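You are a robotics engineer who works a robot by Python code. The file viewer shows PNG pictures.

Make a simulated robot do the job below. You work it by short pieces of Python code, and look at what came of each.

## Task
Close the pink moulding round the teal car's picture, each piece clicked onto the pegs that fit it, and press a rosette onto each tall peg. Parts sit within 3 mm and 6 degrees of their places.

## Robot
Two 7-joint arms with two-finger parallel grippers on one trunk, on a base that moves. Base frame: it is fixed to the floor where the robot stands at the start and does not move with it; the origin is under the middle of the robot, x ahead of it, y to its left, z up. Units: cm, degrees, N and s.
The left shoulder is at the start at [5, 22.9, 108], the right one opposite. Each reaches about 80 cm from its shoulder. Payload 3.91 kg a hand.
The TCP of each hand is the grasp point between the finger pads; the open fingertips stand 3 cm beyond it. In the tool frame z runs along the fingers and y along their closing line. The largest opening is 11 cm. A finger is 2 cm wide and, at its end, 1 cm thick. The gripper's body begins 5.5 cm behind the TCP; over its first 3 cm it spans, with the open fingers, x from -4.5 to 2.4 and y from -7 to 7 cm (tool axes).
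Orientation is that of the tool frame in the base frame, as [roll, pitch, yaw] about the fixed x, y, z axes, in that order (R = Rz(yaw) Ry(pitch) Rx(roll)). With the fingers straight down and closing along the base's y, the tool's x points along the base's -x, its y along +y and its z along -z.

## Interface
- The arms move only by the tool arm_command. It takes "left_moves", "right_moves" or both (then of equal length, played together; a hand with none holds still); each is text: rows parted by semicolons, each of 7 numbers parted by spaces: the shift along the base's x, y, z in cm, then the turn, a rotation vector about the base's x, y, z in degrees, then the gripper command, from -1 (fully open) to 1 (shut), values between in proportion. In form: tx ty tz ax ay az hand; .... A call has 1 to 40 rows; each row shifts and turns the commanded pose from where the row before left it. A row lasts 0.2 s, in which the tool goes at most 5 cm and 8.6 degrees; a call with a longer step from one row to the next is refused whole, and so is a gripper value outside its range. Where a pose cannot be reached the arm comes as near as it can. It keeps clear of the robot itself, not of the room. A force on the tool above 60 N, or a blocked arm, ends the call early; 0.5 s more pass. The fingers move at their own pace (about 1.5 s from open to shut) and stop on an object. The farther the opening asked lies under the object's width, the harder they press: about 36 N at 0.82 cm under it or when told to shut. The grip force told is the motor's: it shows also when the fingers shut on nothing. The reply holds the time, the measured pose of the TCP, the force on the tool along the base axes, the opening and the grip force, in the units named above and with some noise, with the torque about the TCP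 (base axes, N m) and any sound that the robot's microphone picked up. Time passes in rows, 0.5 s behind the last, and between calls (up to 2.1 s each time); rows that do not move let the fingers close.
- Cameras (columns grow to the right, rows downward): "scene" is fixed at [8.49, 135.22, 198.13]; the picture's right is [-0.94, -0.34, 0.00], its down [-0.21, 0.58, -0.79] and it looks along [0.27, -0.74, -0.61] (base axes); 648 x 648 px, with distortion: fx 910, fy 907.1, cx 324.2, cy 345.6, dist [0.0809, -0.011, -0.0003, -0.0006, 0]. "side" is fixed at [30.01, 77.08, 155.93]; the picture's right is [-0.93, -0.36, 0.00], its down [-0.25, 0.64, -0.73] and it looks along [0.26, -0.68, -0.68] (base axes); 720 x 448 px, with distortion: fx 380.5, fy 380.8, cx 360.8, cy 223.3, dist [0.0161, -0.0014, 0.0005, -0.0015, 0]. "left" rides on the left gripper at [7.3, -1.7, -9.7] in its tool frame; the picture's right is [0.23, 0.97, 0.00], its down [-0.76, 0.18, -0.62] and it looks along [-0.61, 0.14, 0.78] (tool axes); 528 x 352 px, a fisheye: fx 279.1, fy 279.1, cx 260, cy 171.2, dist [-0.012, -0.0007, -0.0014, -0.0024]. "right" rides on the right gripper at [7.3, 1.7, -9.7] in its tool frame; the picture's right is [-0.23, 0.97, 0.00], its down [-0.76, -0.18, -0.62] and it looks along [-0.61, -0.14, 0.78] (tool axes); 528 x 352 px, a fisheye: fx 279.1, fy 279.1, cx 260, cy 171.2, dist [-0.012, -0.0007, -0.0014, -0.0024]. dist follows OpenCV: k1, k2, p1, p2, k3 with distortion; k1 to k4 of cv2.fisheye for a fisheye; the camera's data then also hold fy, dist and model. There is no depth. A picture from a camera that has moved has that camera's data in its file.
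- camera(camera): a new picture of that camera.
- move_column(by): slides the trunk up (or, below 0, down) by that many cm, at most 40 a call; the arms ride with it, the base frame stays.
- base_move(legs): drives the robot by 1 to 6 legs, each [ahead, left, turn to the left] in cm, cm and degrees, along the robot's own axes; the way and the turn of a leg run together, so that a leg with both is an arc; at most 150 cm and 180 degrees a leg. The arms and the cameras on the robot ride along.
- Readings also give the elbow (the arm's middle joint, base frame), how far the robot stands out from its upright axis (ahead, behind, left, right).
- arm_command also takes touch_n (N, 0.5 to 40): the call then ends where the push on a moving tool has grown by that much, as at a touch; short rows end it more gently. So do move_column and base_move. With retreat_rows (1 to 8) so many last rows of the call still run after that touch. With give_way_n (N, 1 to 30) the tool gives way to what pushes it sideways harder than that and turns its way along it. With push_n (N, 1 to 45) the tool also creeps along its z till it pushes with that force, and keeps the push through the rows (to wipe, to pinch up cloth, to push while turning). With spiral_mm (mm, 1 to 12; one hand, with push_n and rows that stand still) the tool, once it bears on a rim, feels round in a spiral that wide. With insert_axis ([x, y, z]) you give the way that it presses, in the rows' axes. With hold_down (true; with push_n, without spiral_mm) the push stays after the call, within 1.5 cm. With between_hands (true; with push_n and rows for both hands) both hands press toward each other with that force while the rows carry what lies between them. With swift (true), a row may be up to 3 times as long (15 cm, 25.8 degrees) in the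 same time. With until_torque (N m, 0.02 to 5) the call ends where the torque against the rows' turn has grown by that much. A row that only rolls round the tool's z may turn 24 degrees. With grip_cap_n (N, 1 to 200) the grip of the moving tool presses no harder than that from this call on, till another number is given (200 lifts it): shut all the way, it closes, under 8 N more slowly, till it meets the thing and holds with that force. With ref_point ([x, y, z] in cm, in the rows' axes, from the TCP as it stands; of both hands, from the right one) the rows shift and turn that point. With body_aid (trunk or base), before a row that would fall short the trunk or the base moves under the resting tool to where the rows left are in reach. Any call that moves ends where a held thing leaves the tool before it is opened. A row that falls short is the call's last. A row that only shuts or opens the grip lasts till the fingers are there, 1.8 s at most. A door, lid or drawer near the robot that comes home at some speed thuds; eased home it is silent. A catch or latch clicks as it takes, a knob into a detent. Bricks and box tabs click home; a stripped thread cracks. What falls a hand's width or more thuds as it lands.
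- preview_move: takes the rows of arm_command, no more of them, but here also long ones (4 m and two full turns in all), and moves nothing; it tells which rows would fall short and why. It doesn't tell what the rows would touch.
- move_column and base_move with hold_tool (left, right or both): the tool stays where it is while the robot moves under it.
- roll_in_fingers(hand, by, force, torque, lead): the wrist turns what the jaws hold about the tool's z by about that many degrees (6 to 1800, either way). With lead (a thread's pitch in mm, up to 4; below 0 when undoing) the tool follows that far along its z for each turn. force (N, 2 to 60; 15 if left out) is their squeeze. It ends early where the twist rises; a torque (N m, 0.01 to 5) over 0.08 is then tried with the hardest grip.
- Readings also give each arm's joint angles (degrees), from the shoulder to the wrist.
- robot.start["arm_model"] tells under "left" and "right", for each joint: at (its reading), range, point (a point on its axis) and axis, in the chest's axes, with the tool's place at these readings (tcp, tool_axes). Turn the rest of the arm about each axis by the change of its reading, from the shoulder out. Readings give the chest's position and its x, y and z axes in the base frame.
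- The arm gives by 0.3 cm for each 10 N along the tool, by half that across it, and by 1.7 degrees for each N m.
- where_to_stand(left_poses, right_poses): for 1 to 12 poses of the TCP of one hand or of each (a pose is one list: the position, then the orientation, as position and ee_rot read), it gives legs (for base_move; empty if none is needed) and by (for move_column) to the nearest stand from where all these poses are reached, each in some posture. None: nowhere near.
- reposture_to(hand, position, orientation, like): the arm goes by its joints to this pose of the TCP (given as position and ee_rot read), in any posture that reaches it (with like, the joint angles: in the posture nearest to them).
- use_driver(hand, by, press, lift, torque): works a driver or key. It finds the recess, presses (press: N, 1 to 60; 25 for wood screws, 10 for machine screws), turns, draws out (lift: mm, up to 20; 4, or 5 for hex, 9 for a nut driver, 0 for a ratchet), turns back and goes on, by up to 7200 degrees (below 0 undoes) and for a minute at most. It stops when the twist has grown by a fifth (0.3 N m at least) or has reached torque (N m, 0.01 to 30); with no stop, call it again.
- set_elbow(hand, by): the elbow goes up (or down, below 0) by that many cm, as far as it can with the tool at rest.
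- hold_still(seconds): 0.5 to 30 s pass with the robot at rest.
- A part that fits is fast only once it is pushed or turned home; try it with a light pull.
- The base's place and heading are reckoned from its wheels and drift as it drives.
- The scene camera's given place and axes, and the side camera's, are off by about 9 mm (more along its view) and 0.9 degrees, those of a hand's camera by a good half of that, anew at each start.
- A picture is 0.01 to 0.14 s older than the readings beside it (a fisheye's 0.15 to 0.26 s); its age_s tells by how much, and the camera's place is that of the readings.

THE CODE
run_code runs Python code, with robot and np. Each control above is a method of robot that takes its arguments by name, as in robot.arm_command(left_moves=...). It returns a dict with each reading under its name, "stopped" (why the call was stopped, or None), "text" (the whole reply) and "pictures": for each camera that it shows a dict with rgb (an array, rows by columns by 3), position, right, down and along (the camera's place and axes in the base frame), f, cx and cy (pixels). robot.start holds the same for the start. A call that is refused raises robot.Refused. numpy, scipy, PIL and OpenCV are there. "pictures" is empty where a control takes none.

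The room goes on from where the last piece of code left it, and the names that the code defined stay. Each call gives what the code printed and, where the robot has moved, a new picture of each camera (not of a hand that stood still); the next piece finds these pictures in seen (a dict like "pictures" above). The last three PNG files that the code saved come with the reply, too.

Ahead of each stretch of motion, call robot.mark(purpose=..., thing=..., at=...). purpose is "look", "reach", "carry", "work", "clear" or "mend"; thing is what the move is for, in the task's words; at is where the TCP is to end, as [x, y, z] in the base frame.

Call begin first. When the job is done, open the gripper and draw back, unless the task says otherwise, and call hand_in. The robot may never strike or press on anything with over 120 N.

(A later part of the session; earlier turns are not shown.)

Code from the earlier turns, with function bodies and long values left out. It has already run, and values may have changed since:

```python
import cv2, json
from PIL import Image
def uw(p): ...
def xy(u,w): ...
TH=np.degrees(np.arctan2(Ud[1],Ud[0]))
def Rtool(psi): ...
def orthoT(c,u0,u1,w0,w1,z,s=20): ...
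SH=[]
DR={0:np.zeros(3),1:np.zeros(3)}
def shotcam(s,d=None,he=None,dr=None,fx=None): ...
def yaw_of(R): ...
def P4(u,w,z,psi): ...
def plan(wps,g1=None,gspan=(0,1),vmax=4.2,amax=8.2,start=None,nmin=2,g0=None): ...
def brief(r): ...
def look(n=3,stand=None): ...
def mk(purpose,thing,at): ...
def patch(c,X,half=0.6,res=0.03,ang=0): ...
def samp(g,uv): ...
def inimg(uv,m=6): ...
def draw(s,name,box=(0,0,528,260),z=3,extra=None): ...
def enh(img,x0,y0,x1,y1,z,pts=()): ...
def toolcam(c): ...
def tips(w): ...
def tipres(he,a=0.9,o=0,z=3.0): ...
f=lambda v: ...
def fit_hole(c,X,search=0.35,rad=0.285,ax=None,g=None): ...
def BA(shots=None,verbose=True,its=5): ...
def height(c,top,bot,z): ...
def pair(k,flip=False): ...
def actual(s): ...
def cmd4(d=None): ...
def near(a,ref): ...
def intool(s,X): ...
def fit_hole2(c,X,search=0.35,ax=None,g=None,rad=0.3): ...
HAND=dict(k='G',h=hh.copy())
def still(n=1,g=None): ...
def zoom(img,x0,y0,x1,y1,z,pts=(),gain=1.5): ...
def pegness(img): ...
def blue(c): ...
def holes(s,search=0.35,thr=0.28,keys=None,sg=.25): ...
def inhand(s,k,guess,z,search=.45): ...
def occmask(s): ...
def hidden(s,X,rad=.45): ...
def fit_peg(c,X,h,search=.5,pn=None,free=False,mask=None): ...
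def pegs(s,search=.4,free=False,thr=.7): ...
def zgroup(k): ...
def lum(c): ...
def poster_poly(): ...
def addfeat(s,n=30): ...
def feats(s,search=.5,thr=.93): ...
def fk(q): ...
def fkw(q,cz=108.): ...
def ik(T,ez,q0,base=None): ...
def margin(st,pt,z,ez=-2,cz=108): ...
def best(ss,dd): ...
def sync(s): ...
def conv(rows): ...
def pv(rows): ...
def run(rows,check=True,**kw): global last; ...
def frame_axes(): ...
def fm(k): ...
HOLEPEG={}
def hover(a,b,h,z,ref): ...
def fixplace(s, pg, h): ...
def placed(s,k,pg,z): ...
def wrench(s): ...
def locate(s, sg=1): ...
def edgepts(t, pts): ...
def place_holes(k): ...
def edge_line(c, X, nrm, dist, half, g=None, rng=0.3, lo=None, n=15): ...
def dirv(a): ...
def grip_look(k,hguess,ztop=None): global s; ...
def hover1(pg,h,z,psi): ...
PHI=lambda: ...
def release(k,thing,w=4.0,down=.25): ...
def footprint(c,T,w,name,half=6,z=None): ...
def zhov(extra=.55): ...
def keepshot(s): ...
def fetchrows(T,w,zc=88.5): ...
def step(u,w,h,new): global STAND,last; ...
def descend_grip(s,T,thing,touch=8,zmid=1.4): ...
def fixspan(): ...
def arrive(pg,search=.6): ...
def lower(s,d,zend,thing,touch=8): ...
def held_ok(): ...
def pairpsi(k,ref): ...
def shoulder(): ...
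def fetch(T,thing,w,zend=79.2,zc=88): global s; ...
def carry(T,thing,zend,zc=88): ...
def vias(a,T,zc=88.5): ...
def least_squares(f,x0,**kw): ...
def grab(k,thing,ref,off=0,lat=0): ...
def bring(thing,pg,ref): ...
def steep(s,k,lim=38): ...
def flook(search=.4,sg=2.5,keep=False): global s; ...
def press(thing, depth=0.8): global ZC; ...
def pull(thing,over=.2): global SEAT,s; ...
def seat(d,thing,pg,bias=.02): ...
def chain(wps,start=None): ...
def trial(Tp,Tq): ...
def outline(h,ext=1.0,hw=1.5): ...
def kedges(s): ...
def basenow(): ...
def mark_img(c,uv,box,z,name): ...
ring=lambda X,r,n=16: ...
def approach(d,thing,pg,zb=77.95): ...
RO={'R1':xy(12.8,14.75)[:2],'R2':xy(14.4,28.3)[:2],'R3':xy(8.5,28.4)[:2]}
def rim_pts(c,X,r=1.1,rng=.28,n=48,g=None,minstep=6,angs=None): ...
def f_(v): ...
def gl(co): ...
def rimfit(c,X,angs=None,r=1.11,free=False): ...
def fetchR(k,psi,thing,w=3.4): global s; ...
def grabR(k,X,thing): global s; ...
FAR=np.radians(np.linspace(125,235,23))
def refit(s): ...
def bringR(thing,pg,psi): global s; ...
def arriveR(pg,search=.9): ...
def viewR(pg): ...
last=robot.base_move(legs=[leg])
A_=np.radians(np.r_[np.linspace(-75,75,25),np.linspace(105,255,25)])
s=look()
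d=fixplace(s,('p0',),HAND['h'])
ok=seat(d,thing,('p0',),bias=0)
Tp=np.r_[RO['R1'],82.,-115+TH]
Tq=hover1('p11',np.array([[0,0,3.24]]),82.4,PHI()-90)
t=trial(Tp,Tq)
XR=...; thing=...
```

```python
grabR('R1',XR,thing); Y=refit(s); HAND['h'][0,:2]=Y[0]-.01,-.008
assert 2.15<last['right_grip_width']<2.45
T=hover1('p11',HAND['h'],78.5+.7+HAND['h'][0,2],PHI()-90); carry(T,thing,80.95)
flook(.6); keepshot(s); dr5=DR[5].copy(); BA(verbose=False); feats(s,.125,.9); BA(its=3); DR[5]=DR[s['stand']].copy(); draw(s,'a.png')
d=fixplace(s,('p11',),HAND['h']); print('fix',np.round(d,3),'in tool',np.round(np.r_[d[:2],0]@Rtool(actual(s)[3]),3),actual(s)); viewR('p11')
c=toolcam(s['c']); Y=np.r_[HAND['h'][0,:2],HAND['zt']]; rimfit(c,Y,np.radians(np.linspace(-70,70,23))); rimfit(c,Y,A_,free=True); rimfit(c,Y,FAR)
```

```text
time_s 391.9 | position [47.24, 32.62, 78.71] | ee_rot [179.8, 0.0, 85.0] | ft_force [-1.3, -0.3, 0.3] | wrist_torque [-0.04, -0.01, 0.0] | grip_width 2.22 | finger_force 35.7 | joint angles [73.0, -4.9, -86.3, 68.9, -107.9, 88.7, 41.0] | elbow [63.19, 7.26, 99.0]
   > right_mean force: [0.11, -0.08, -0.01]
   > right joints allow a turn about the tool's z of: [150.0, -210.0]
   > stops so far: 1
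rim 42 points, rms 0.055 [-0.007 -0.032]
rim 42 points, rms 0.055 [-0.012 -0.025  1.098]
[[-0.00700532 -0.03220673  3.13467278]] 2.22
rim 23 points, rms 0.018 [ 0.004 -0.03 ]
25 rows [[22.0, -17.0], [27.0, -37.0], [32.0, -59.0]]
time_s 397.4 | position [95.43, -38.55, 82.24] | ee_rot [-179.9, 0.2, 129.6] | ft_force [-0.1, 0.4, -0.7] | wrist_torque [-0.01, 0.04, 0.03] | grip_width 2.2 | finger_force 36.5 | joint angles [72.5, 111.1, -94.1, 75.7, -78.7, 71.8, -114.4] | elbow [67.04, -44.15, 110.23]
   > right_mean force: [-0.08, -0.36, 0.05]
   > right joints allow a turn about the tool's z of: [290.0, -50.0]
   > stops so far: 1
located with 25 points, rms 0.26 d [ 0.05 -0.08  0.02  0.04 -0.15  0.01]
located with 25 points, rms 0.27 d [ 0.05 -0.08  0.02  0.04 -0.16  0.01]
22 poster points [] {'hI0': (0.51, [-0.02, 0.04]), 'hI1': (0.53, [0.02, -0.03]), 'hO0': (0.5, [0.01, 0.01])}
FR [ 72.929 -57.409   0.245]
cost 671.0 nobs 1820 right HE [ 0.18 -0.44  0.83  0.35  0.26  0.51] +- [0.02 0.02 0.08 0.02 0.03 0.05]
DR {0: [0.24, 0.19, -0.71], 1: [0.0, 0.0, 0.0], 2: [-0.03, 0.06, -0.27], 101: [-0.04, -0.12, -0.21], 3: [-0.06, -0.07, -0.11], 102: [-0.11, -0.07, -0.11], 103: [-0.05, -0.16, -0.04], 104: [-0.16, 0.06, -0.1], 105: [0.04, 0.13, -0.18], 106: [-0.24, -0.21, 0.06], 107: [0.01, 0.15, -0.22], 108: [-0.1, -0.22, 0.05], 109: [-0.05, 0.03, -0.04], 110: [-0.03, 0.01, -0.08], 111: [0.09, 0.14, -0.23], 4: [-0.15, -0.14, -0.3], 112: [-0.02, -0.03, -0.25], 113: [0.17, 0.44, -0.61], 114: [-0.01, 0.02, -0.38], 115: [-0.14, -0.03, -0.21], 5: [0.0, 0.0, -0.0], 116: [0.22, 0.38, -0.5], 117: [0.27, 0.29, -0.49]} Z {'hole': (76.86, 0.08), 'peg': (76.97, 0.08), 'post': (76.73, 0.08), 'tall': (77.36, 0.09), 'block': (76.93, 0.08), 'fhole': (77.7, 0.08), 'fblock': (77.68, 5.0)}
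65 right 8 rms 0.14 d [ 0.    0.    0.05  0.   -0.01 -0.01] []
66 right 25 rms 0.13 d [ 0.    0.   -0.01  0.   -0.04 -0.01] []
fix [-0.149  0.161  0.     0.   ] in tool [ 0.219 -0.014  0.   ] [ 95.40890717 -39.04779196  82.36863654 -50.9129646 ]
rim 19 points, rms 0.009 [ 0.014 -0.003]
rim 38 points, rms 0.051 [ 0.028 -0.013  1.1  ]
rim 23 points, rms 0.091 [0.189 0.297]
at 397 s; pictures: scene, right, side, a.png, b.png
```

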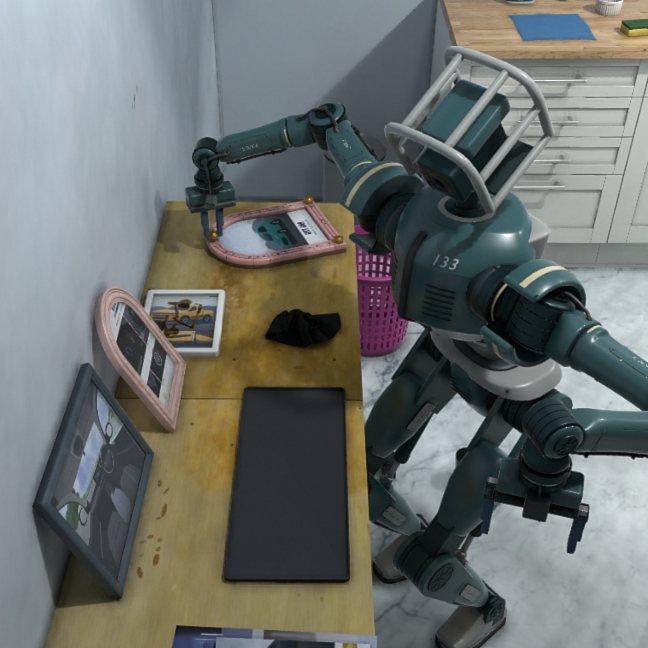

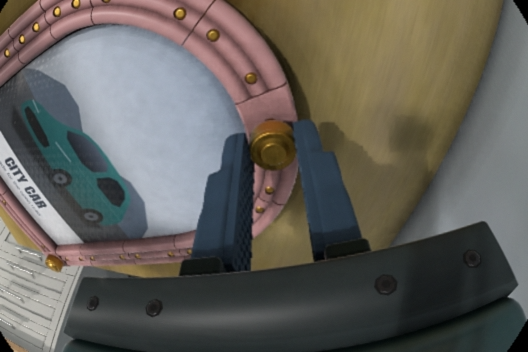

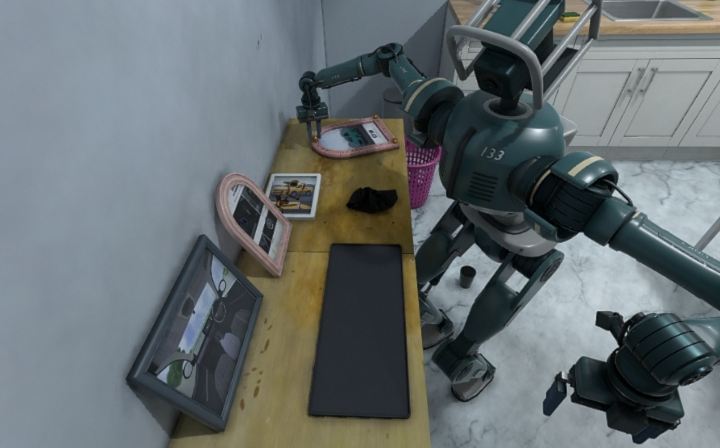

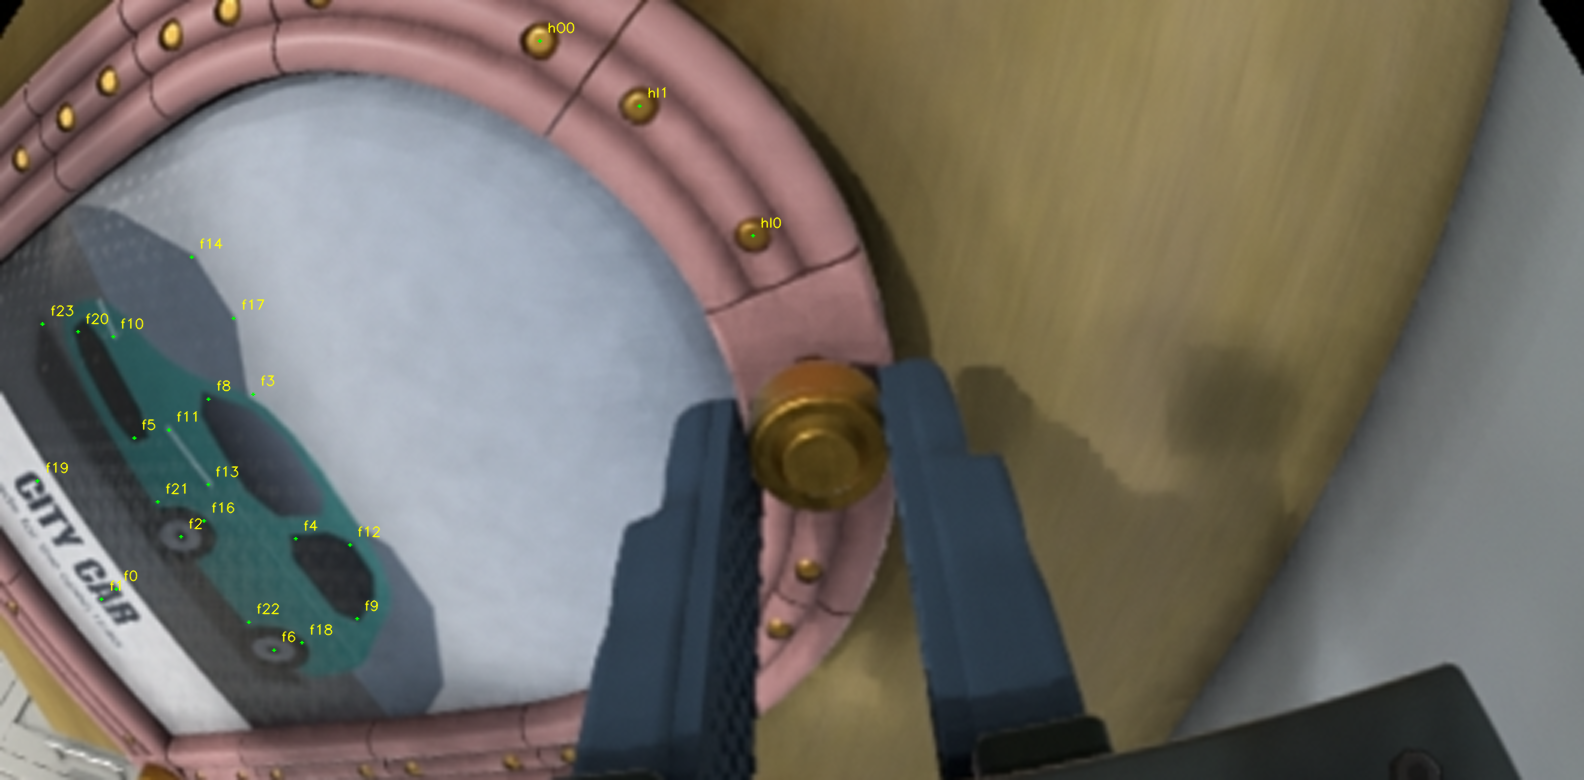

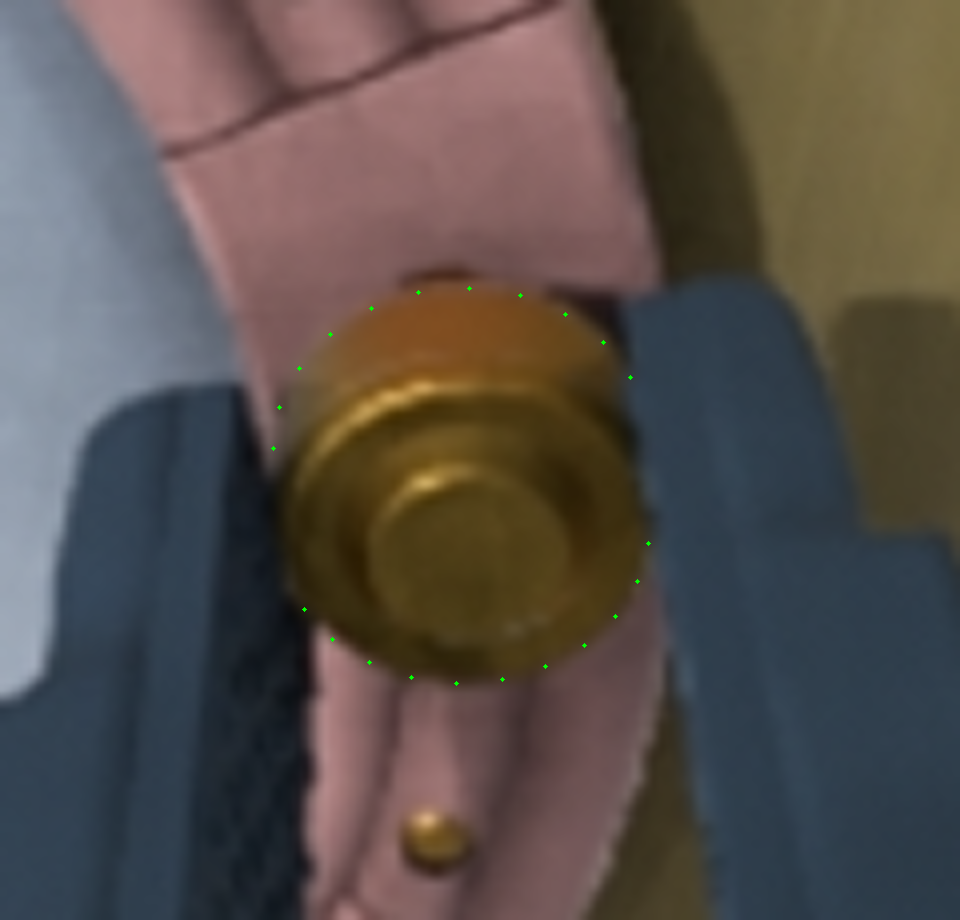

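```python
HAND['zt']=2.23; HAND['h'][0]=[-.035,-.008,2.23+.96+.05]
d=fixplace(s,('p11',),HAND['h']); print(d)
ok=seat(d,thing,('p11',),bias=0); print(ok)
```

```text
[-0.16738672  0.18378515  0.          0.        ]
time_s 399.3 | position [95.12, -38.4, 80.99] | ee_rot [179.9, 0.1, 129.8] | ft_force [0.3, -0.5, 2.2] | wrist_torque [0.02, -0.02, 0.0] | grip_width 2.2 | finger_force 36.2 | joint angles [72.2, 110.6, -96.2, 76.1, -78.0, 69.4, -114.4] | elbow [67.47, -43.67, 110.19]
   > right joints allow a turn about the tool's z of: [290.0, -50.0]
   > stops so far: 1
located with 23 points, rms 0.19 d [-0.    0.12  0.09  0.   -0.05 -0.01]
located with 23 points, rms 0.19 d [-0.    0.12  0.1   0.   -0.06 -0.01]
20 poster points [] {'hI0': (0.52, [-0.0, 0.01]), 'hI1': (0.53, [0.01, -0.01]), 'hO0': (0.48, [-0.0, -0.0])}
lowered to 81.16 (wanted 81.04) fix [ 0.025 -0.065  0.     0.   ]
time_s 400.6 | position [95.22, -38.29, 81.04] | ee_rot [179.6, 0.5, 129.7] | ft_force [1.5, -2.2, 20.5] | wrist_torque [-0.04, -0.04, 0.04] | grip_width 2.2 | finger_force 35.9 | joint angles [72.1, 110.6, -96.6, 76.0, -77.8, 68.4, -114.4] | elbow [67.47, -43.67, 110.19]
   > right_mean force: [1.71, -2.05, 20.1]
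   > right joints allow a turn about the tool's z of: [290.0, -50.0]
   > heard: snap
   > stops so far: 1
located with 23 points, rms 0.20 d [-0.01 -0.03  0.02 -0.   -0.06 -0.04]
located with 23 points, rms 0.21 d [-0.01 -0.03  0.02 -0.   -0.06 -0.04]
20 poster points [] {'hI0': (0.49, [0.0, 0.01]), 'hI1': (0.51, [0.01, -0.01]), 'hO0': (0.48, [-0.0, 0.0])}
F tool [ -2.9  -0.  -20.5] contact at x,y [0.14 0.04]
top of the piece at 77.82
time_s 401.9 | position [95.11, -38.27, 81.08] | ee_rot [179.6, 0.2, 129.9] | ft_force [-1.5, 0.9, -5.1] | wrist_torque [0.09, -0.12, 0.05] | grip_width 2.2 | finger_force 35.9 | joint angles [71.8, 110.9, -96.0, 76.5, -77.7, 69.0, -114.4] | elbow [67.16, -43.94, 110.26]
   > right_mean force: [-0.49, -0.39, -5.6]
   > right joints allow a turn about the tool's z of: [290.0, -50.0]
   > stops so far: 1
located with 23 points, rms 0.22 d [ 0.06 -0.06 -0.11 -0.11  0.15 -0.21]
located with 23 points, rms 0.23 d [ 0.06 -0.06 -0.11 -0.11  0.15 -0.21]
20 poster points [] {'hI0': (0.52, [0.0, 0.0]), 'hI1': (0.52, [0.01, -0.01]), 'hO0': (0.51, [-0.0, -0.0])}
hand rose 0.11 by the readings, -0.01 against the board
pull -5.6
True
at 402 s; pictures: scene, right, side, b.png
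```

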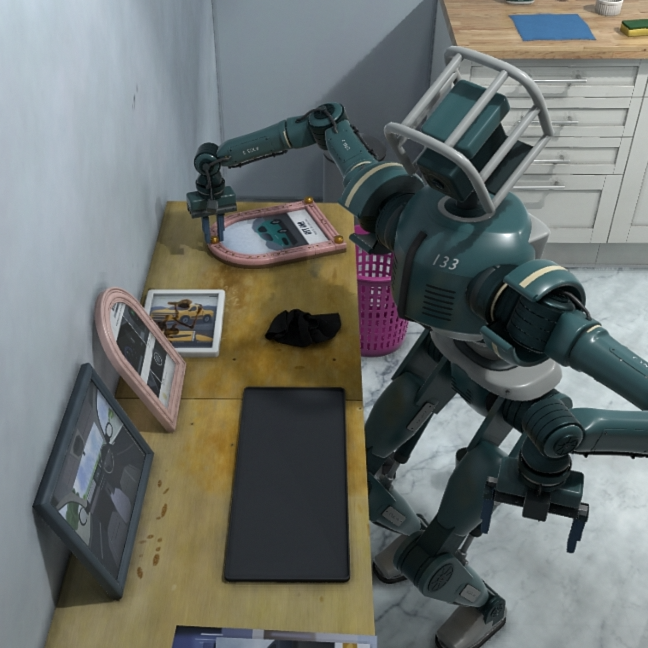

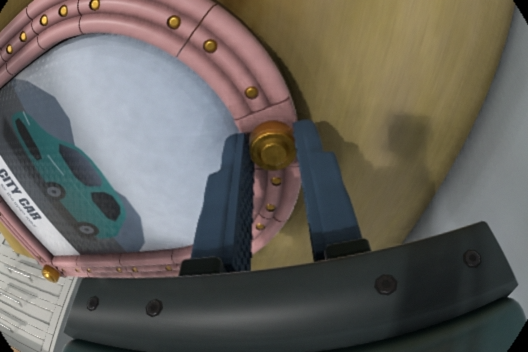

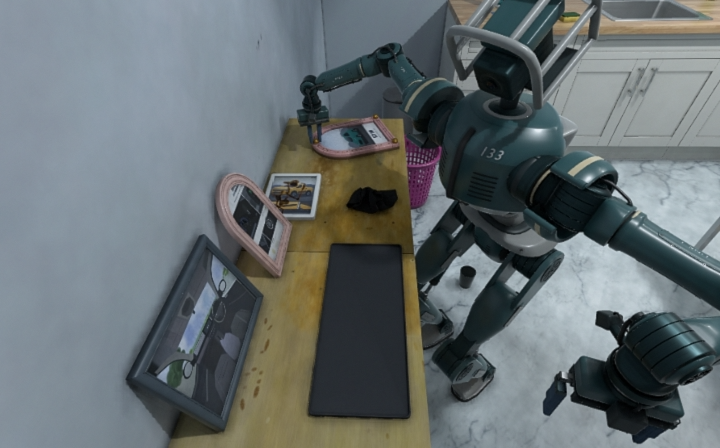

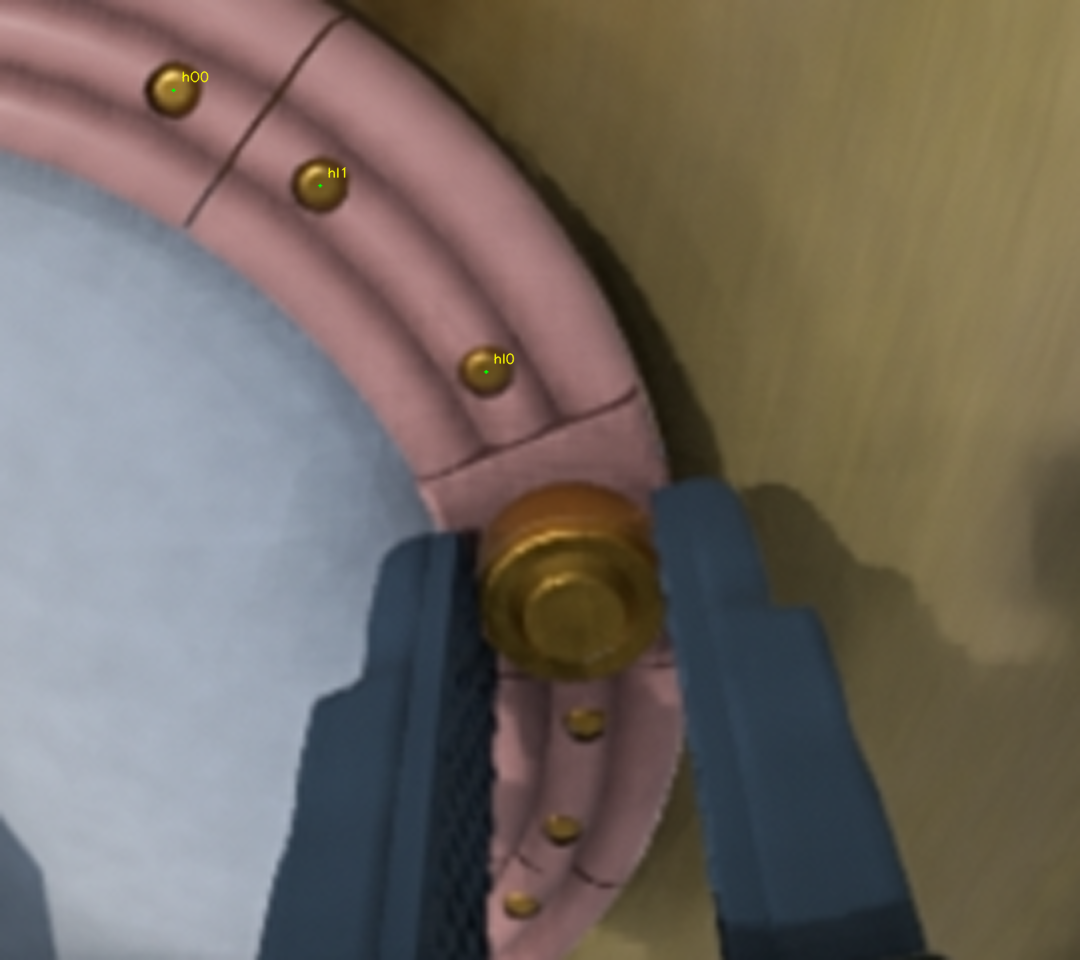

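```python
release('R1',thing,3.3,.32)
a=cmd4(); T=np.r_[xy(21,-64)[:2],98,a[3]]; mk('clear','finished frame',T)
run(plan([a+[0,0,4,0],T],-1,gspan=(.25,1))+still(2,-1))
s=look(n=4); SH.pop(); c=shotcam(s)
o=orthoT(c,-1,40,-93,-56,77.7,26); Image.fromarray(o).save('a.png')
Image.fromarray(cv2.resize(s['c']['rgb'],None,fx=3,fy=3,interpolation=cv2.INTER_CUBIC)).save('b.png')
sc=robot.camera(camera='scene')['pictures']['scene']['rgb']; Image.fromarray(cv2.resize(sc[170:290,185:375],None,fx=7,fy=7,interpolation=cv2.INTER_CUBIC)).save('c.png')
```

```text
time_s 402.6 | position [95.26, -38.32, 80.82] | ee_rot [180.0, 0.1, 129.8] | ft_force [-0.7, -0.6, 0.3] | wrist_torque [0.04, 0.01, -0.01] | grip_width 3.31 | finger_force 0.1 | joint angles [71.7, 110.4, -96.2, 75.8, -77.4, 69.1, -114.6] | elbow [67.5, -43.9, 110.29]
   > right joints allow a turn about the tool's z of: [290.0, -50.0]
   > stops so far: 1
time_s 404.9 | position [80.85, -39.14, 98.05] | ee_rot [179.8, 0.2, 129.9] | ft_force [-0.3, 0.8, -0.4] | wrist_torque [-0.01, 0.01, -0.02] | grip_width 10.96 | finger_force 0.1 | joint angles [74.0, 141.0, -71.9, 109.0, -75.9, 92.9, -107.0] | elbow [52.54, -49.25, 114.98]
   > right_mean force: [-0.22, -0.05, -0.57]
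   > right joints allow a turn about the tool's z of: [280.0, -60.0]
   > stops so far: 1
at 405 s; pictures: scene, right, side, a.png, b.png, c.png
```

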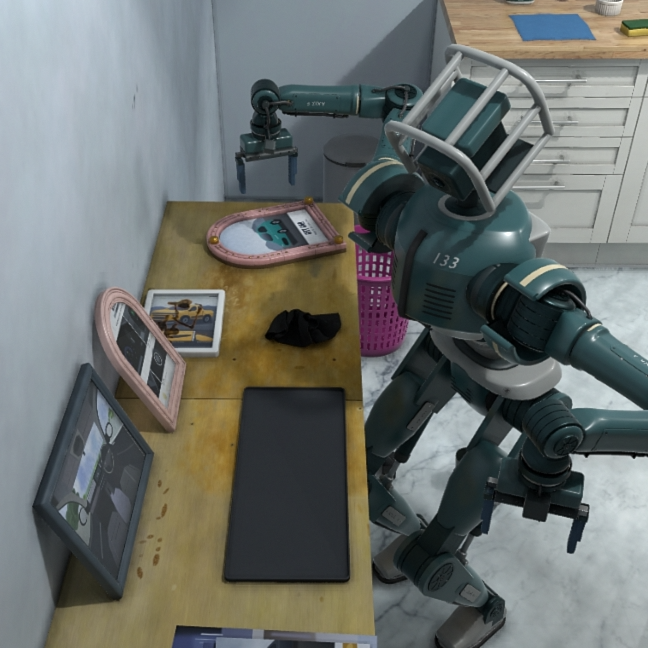

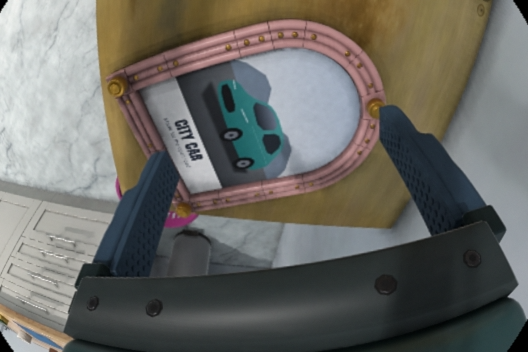

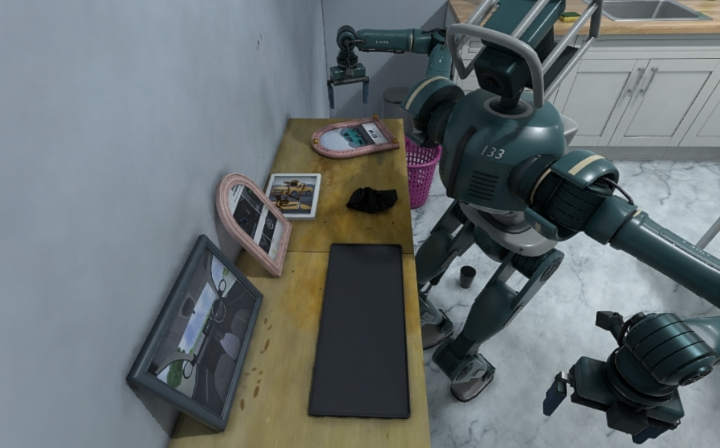

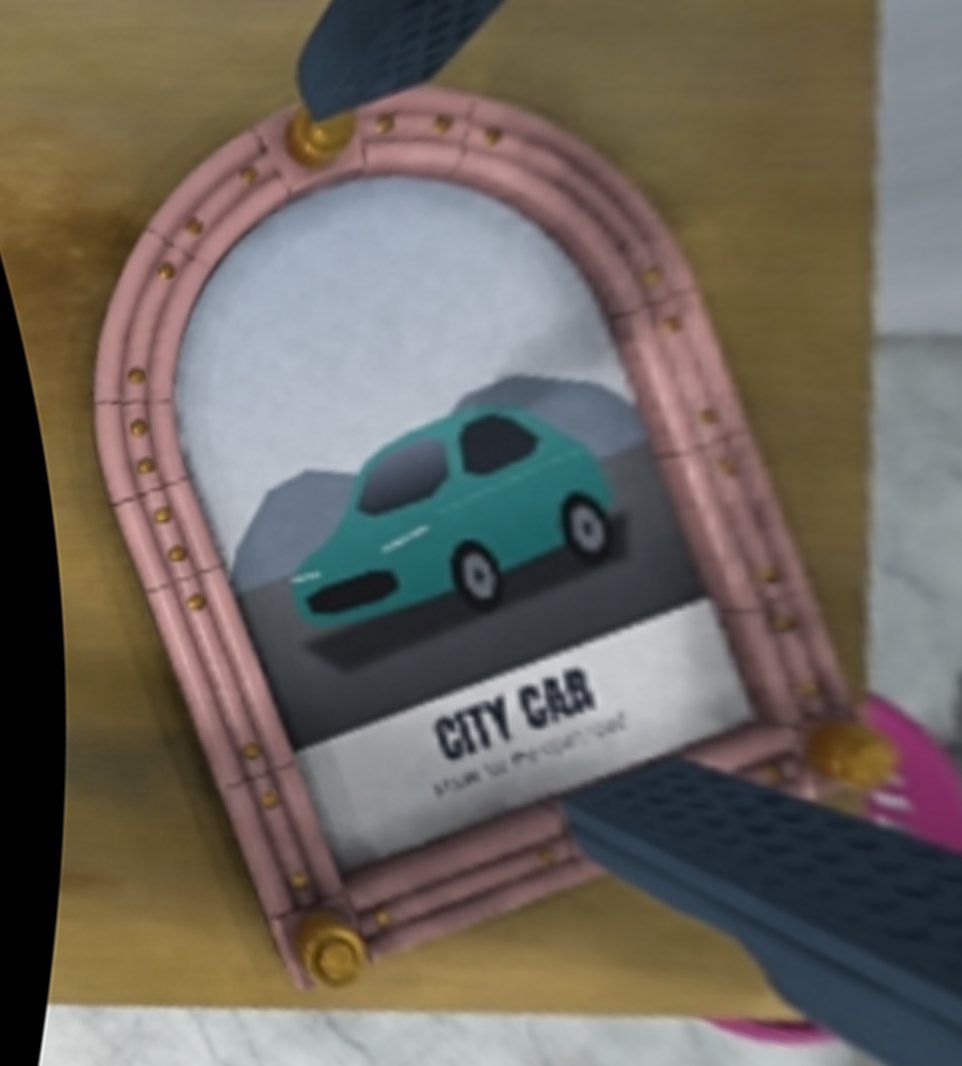

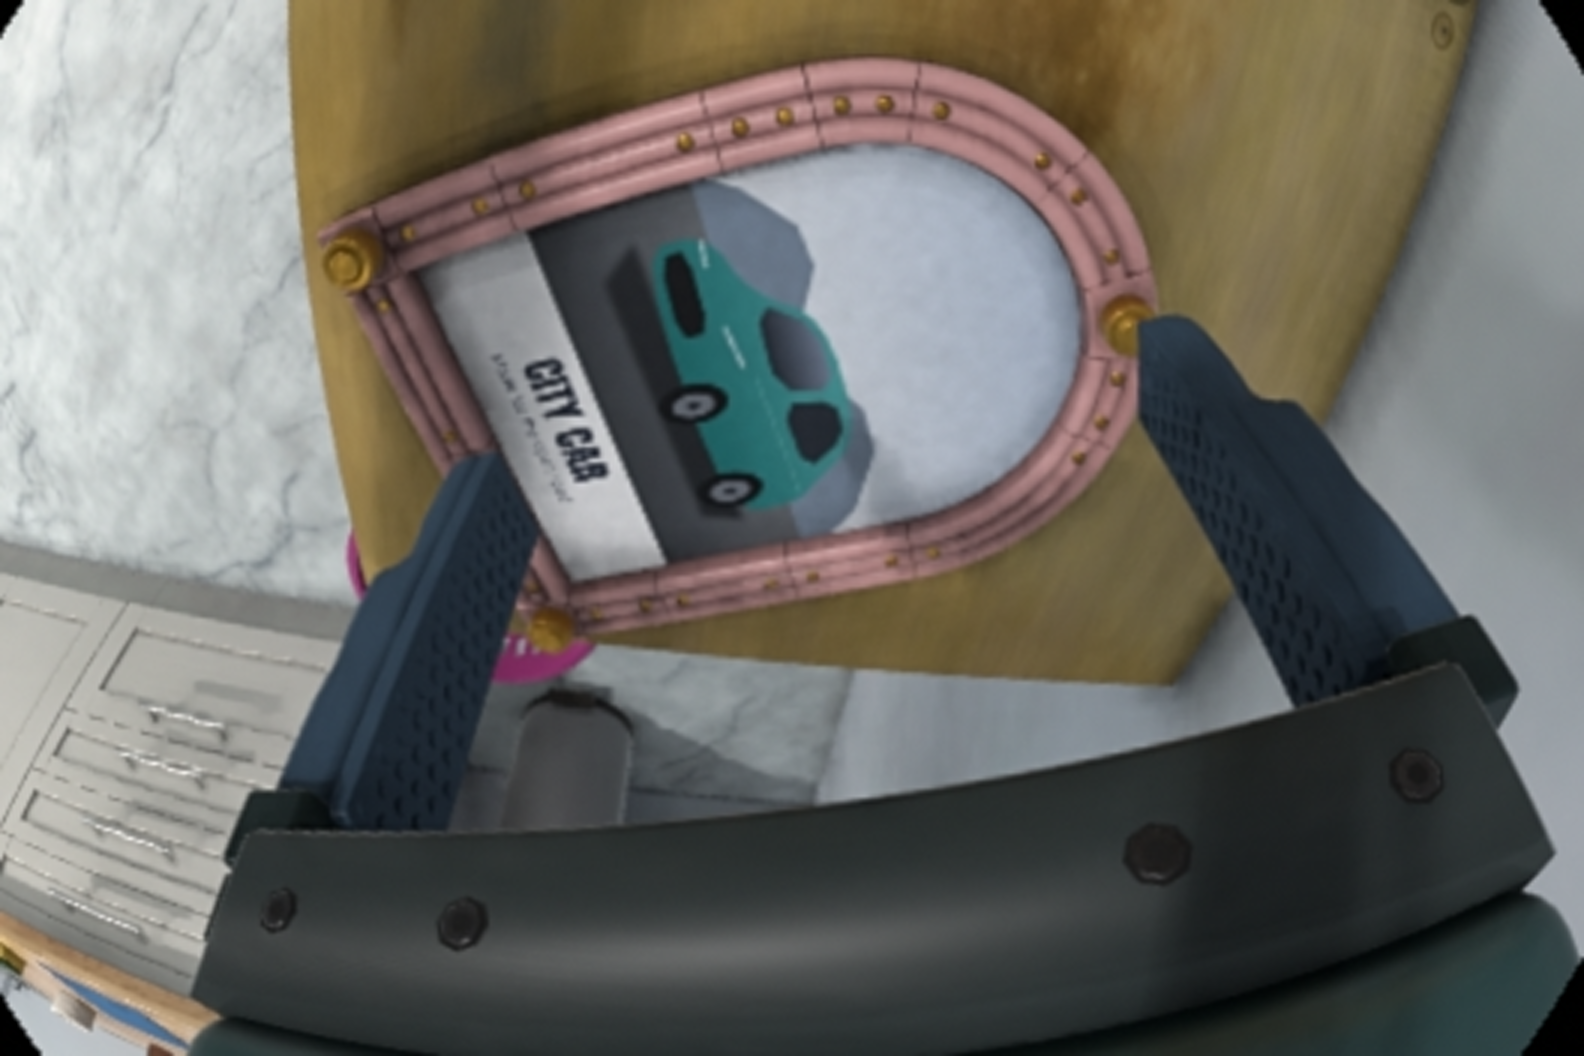

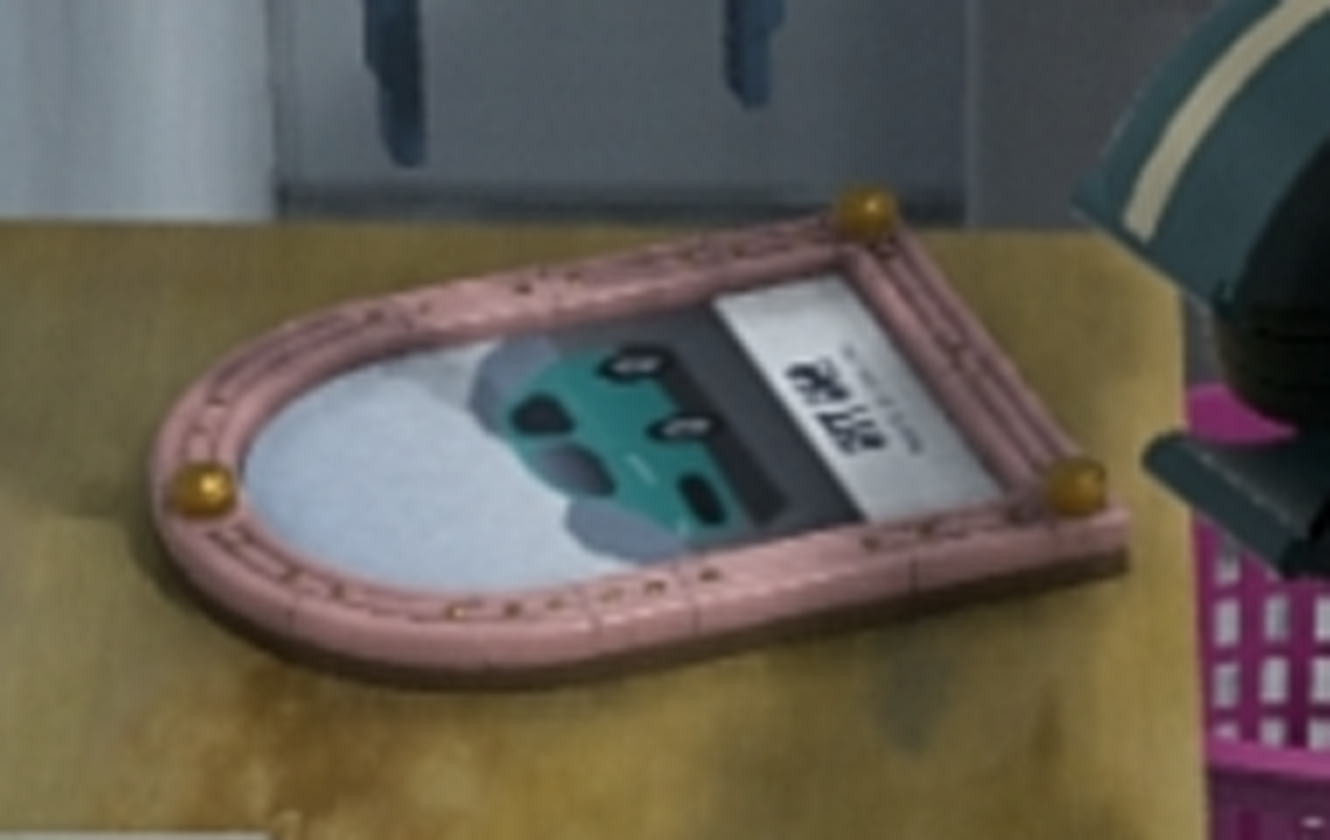

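```python
feats(s,.6,.85); locate(s,3); feats(s,.125,.88); locate(s,3); c=shotcam(s)
print(holes(s,.25,keys=list(HOLEPEG),sg=.5,thr=.3))
im=orthoT(c,-1,40,-93,-56,78.75,26).copy()
for pg in('p0','p11','p24'):
    u_,w_=uw(fm(pg))[:2]; cv2.circle(im,(int(round((-56-w_)*26)),int(round((40-u_)*26))),int(1.15*26),(0,255,0),1)
Image.fromarray(im).save('a.png')
s0=robot.start['pictures']; a0=np.hstack([s0['scene']['rgb'],sc]); Image.fromarray(a0).save('b.png')
sd=robot.camera(camera='side')['pictures']['side']['rgb']; Image.fromarray(np.vstack([s0['side']['rgb'],sd])).save('c.png')
```

```text
located with 23 points, rms 0.17 d [ 0.07  0.02 -0.04 -0.05 -0.14 -0.07]
located with 22 points, rms 0.16 d [ 0.08  0.01 -0.02  0.   -0.13 -0.11]
{'hG0': (0.49, [0.09, -0.09]), 'hG1': (0.45, [0.07, -0.03]), 'hJ0': (0.46, [-0.29, -0.27]), 'hJ1': (0.51, [0.22, 0.27]), 'hB0': (0.51, [0.2, -0.29]), 'hB1': (0.55, [0.01, -0.16]), 'hF0': (0.56, [0.03, -0.21]), 'hF1': (0.47, [-0.02, -0.05]), 'hN0': (0.6, [0.05, 0.01]), 'hN1': (0.55, [0.05, 0.03]), 'hM0': (0.48, [0.01, 0.02]), 'hM1': (0.49, [0.02, 0.02]), 'hA0': (0.48, [0.13, 0.02]), 'hA1': (0.58, [0.03, 0.01]), 'hC0': (0.58, [0.1, -0.01]), 'hC1': (0.55, [0.12, -0.01]), 'hI0': (0.53, [0.02, 0.03]), 'hI1': (0.55, [0.02, -0.01]), 'hH0': (0.39, [0.1, -0.14]), 'hH1': (0.36, [-0.29, 0.27]), 'hQ0': (0.5, [0.02, 0.02]), 'hQ1': (0.48, [0.0, 0.02]), 'hO0': (0.51, [0.04, -0.03]), 'hO1': (0.53, [0.02, 0.05])}
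at 405 s; pictures: a.png, b.png, c.png
```

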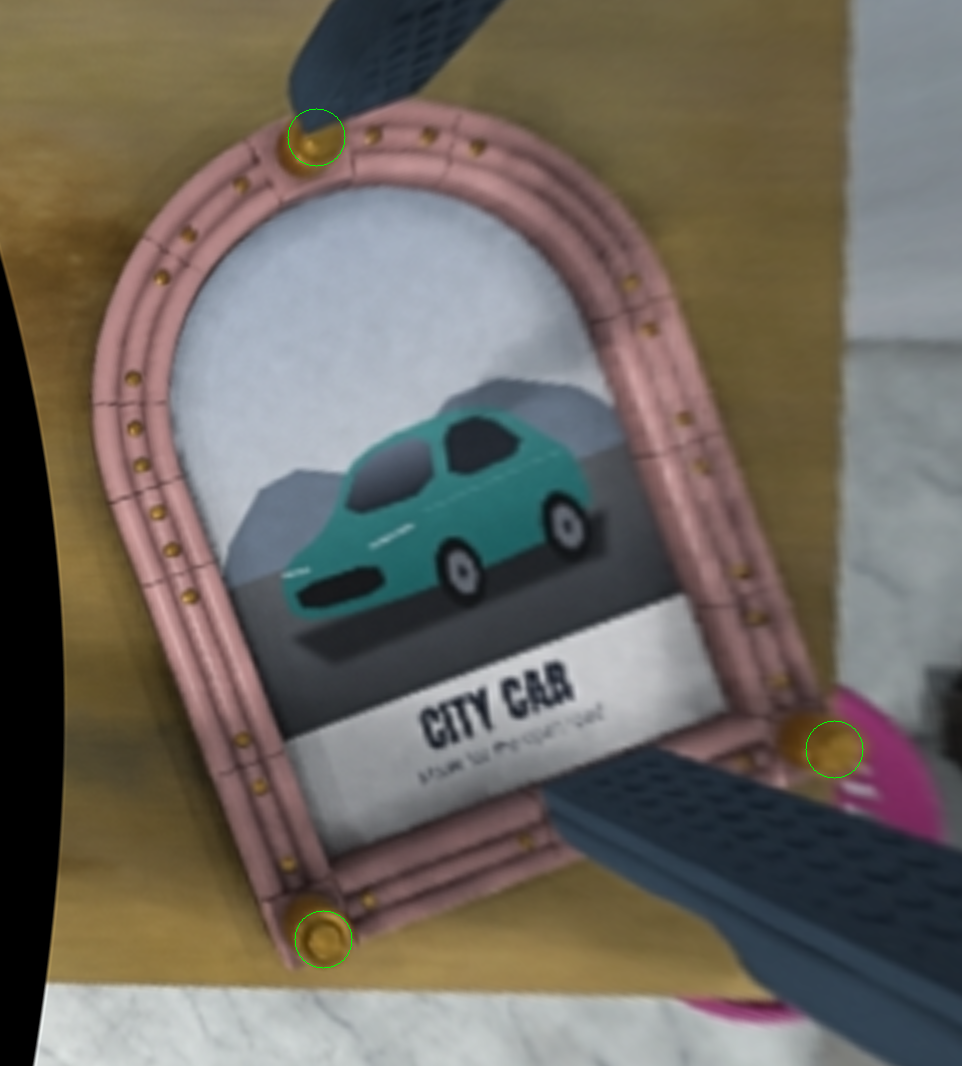

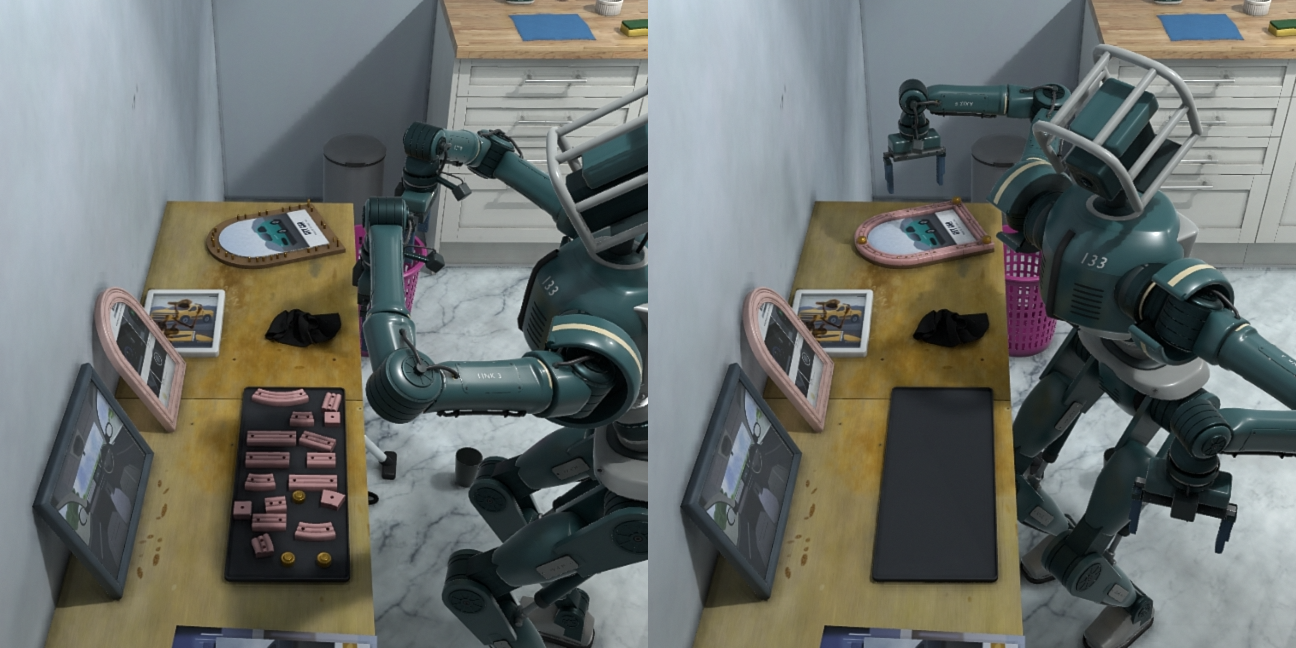

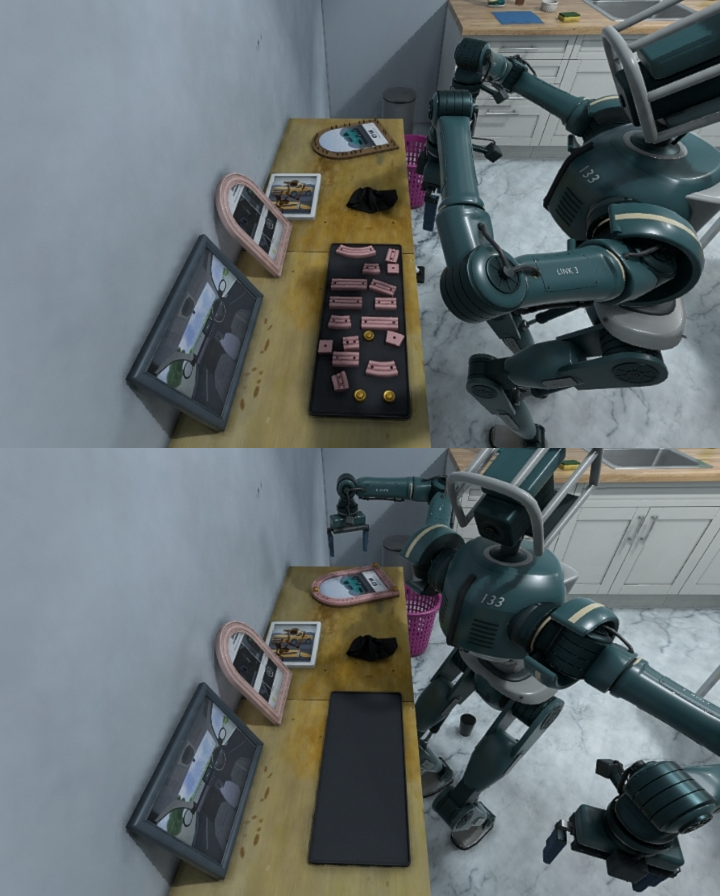

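Request:
hand_in()

```text
Handed in.
```

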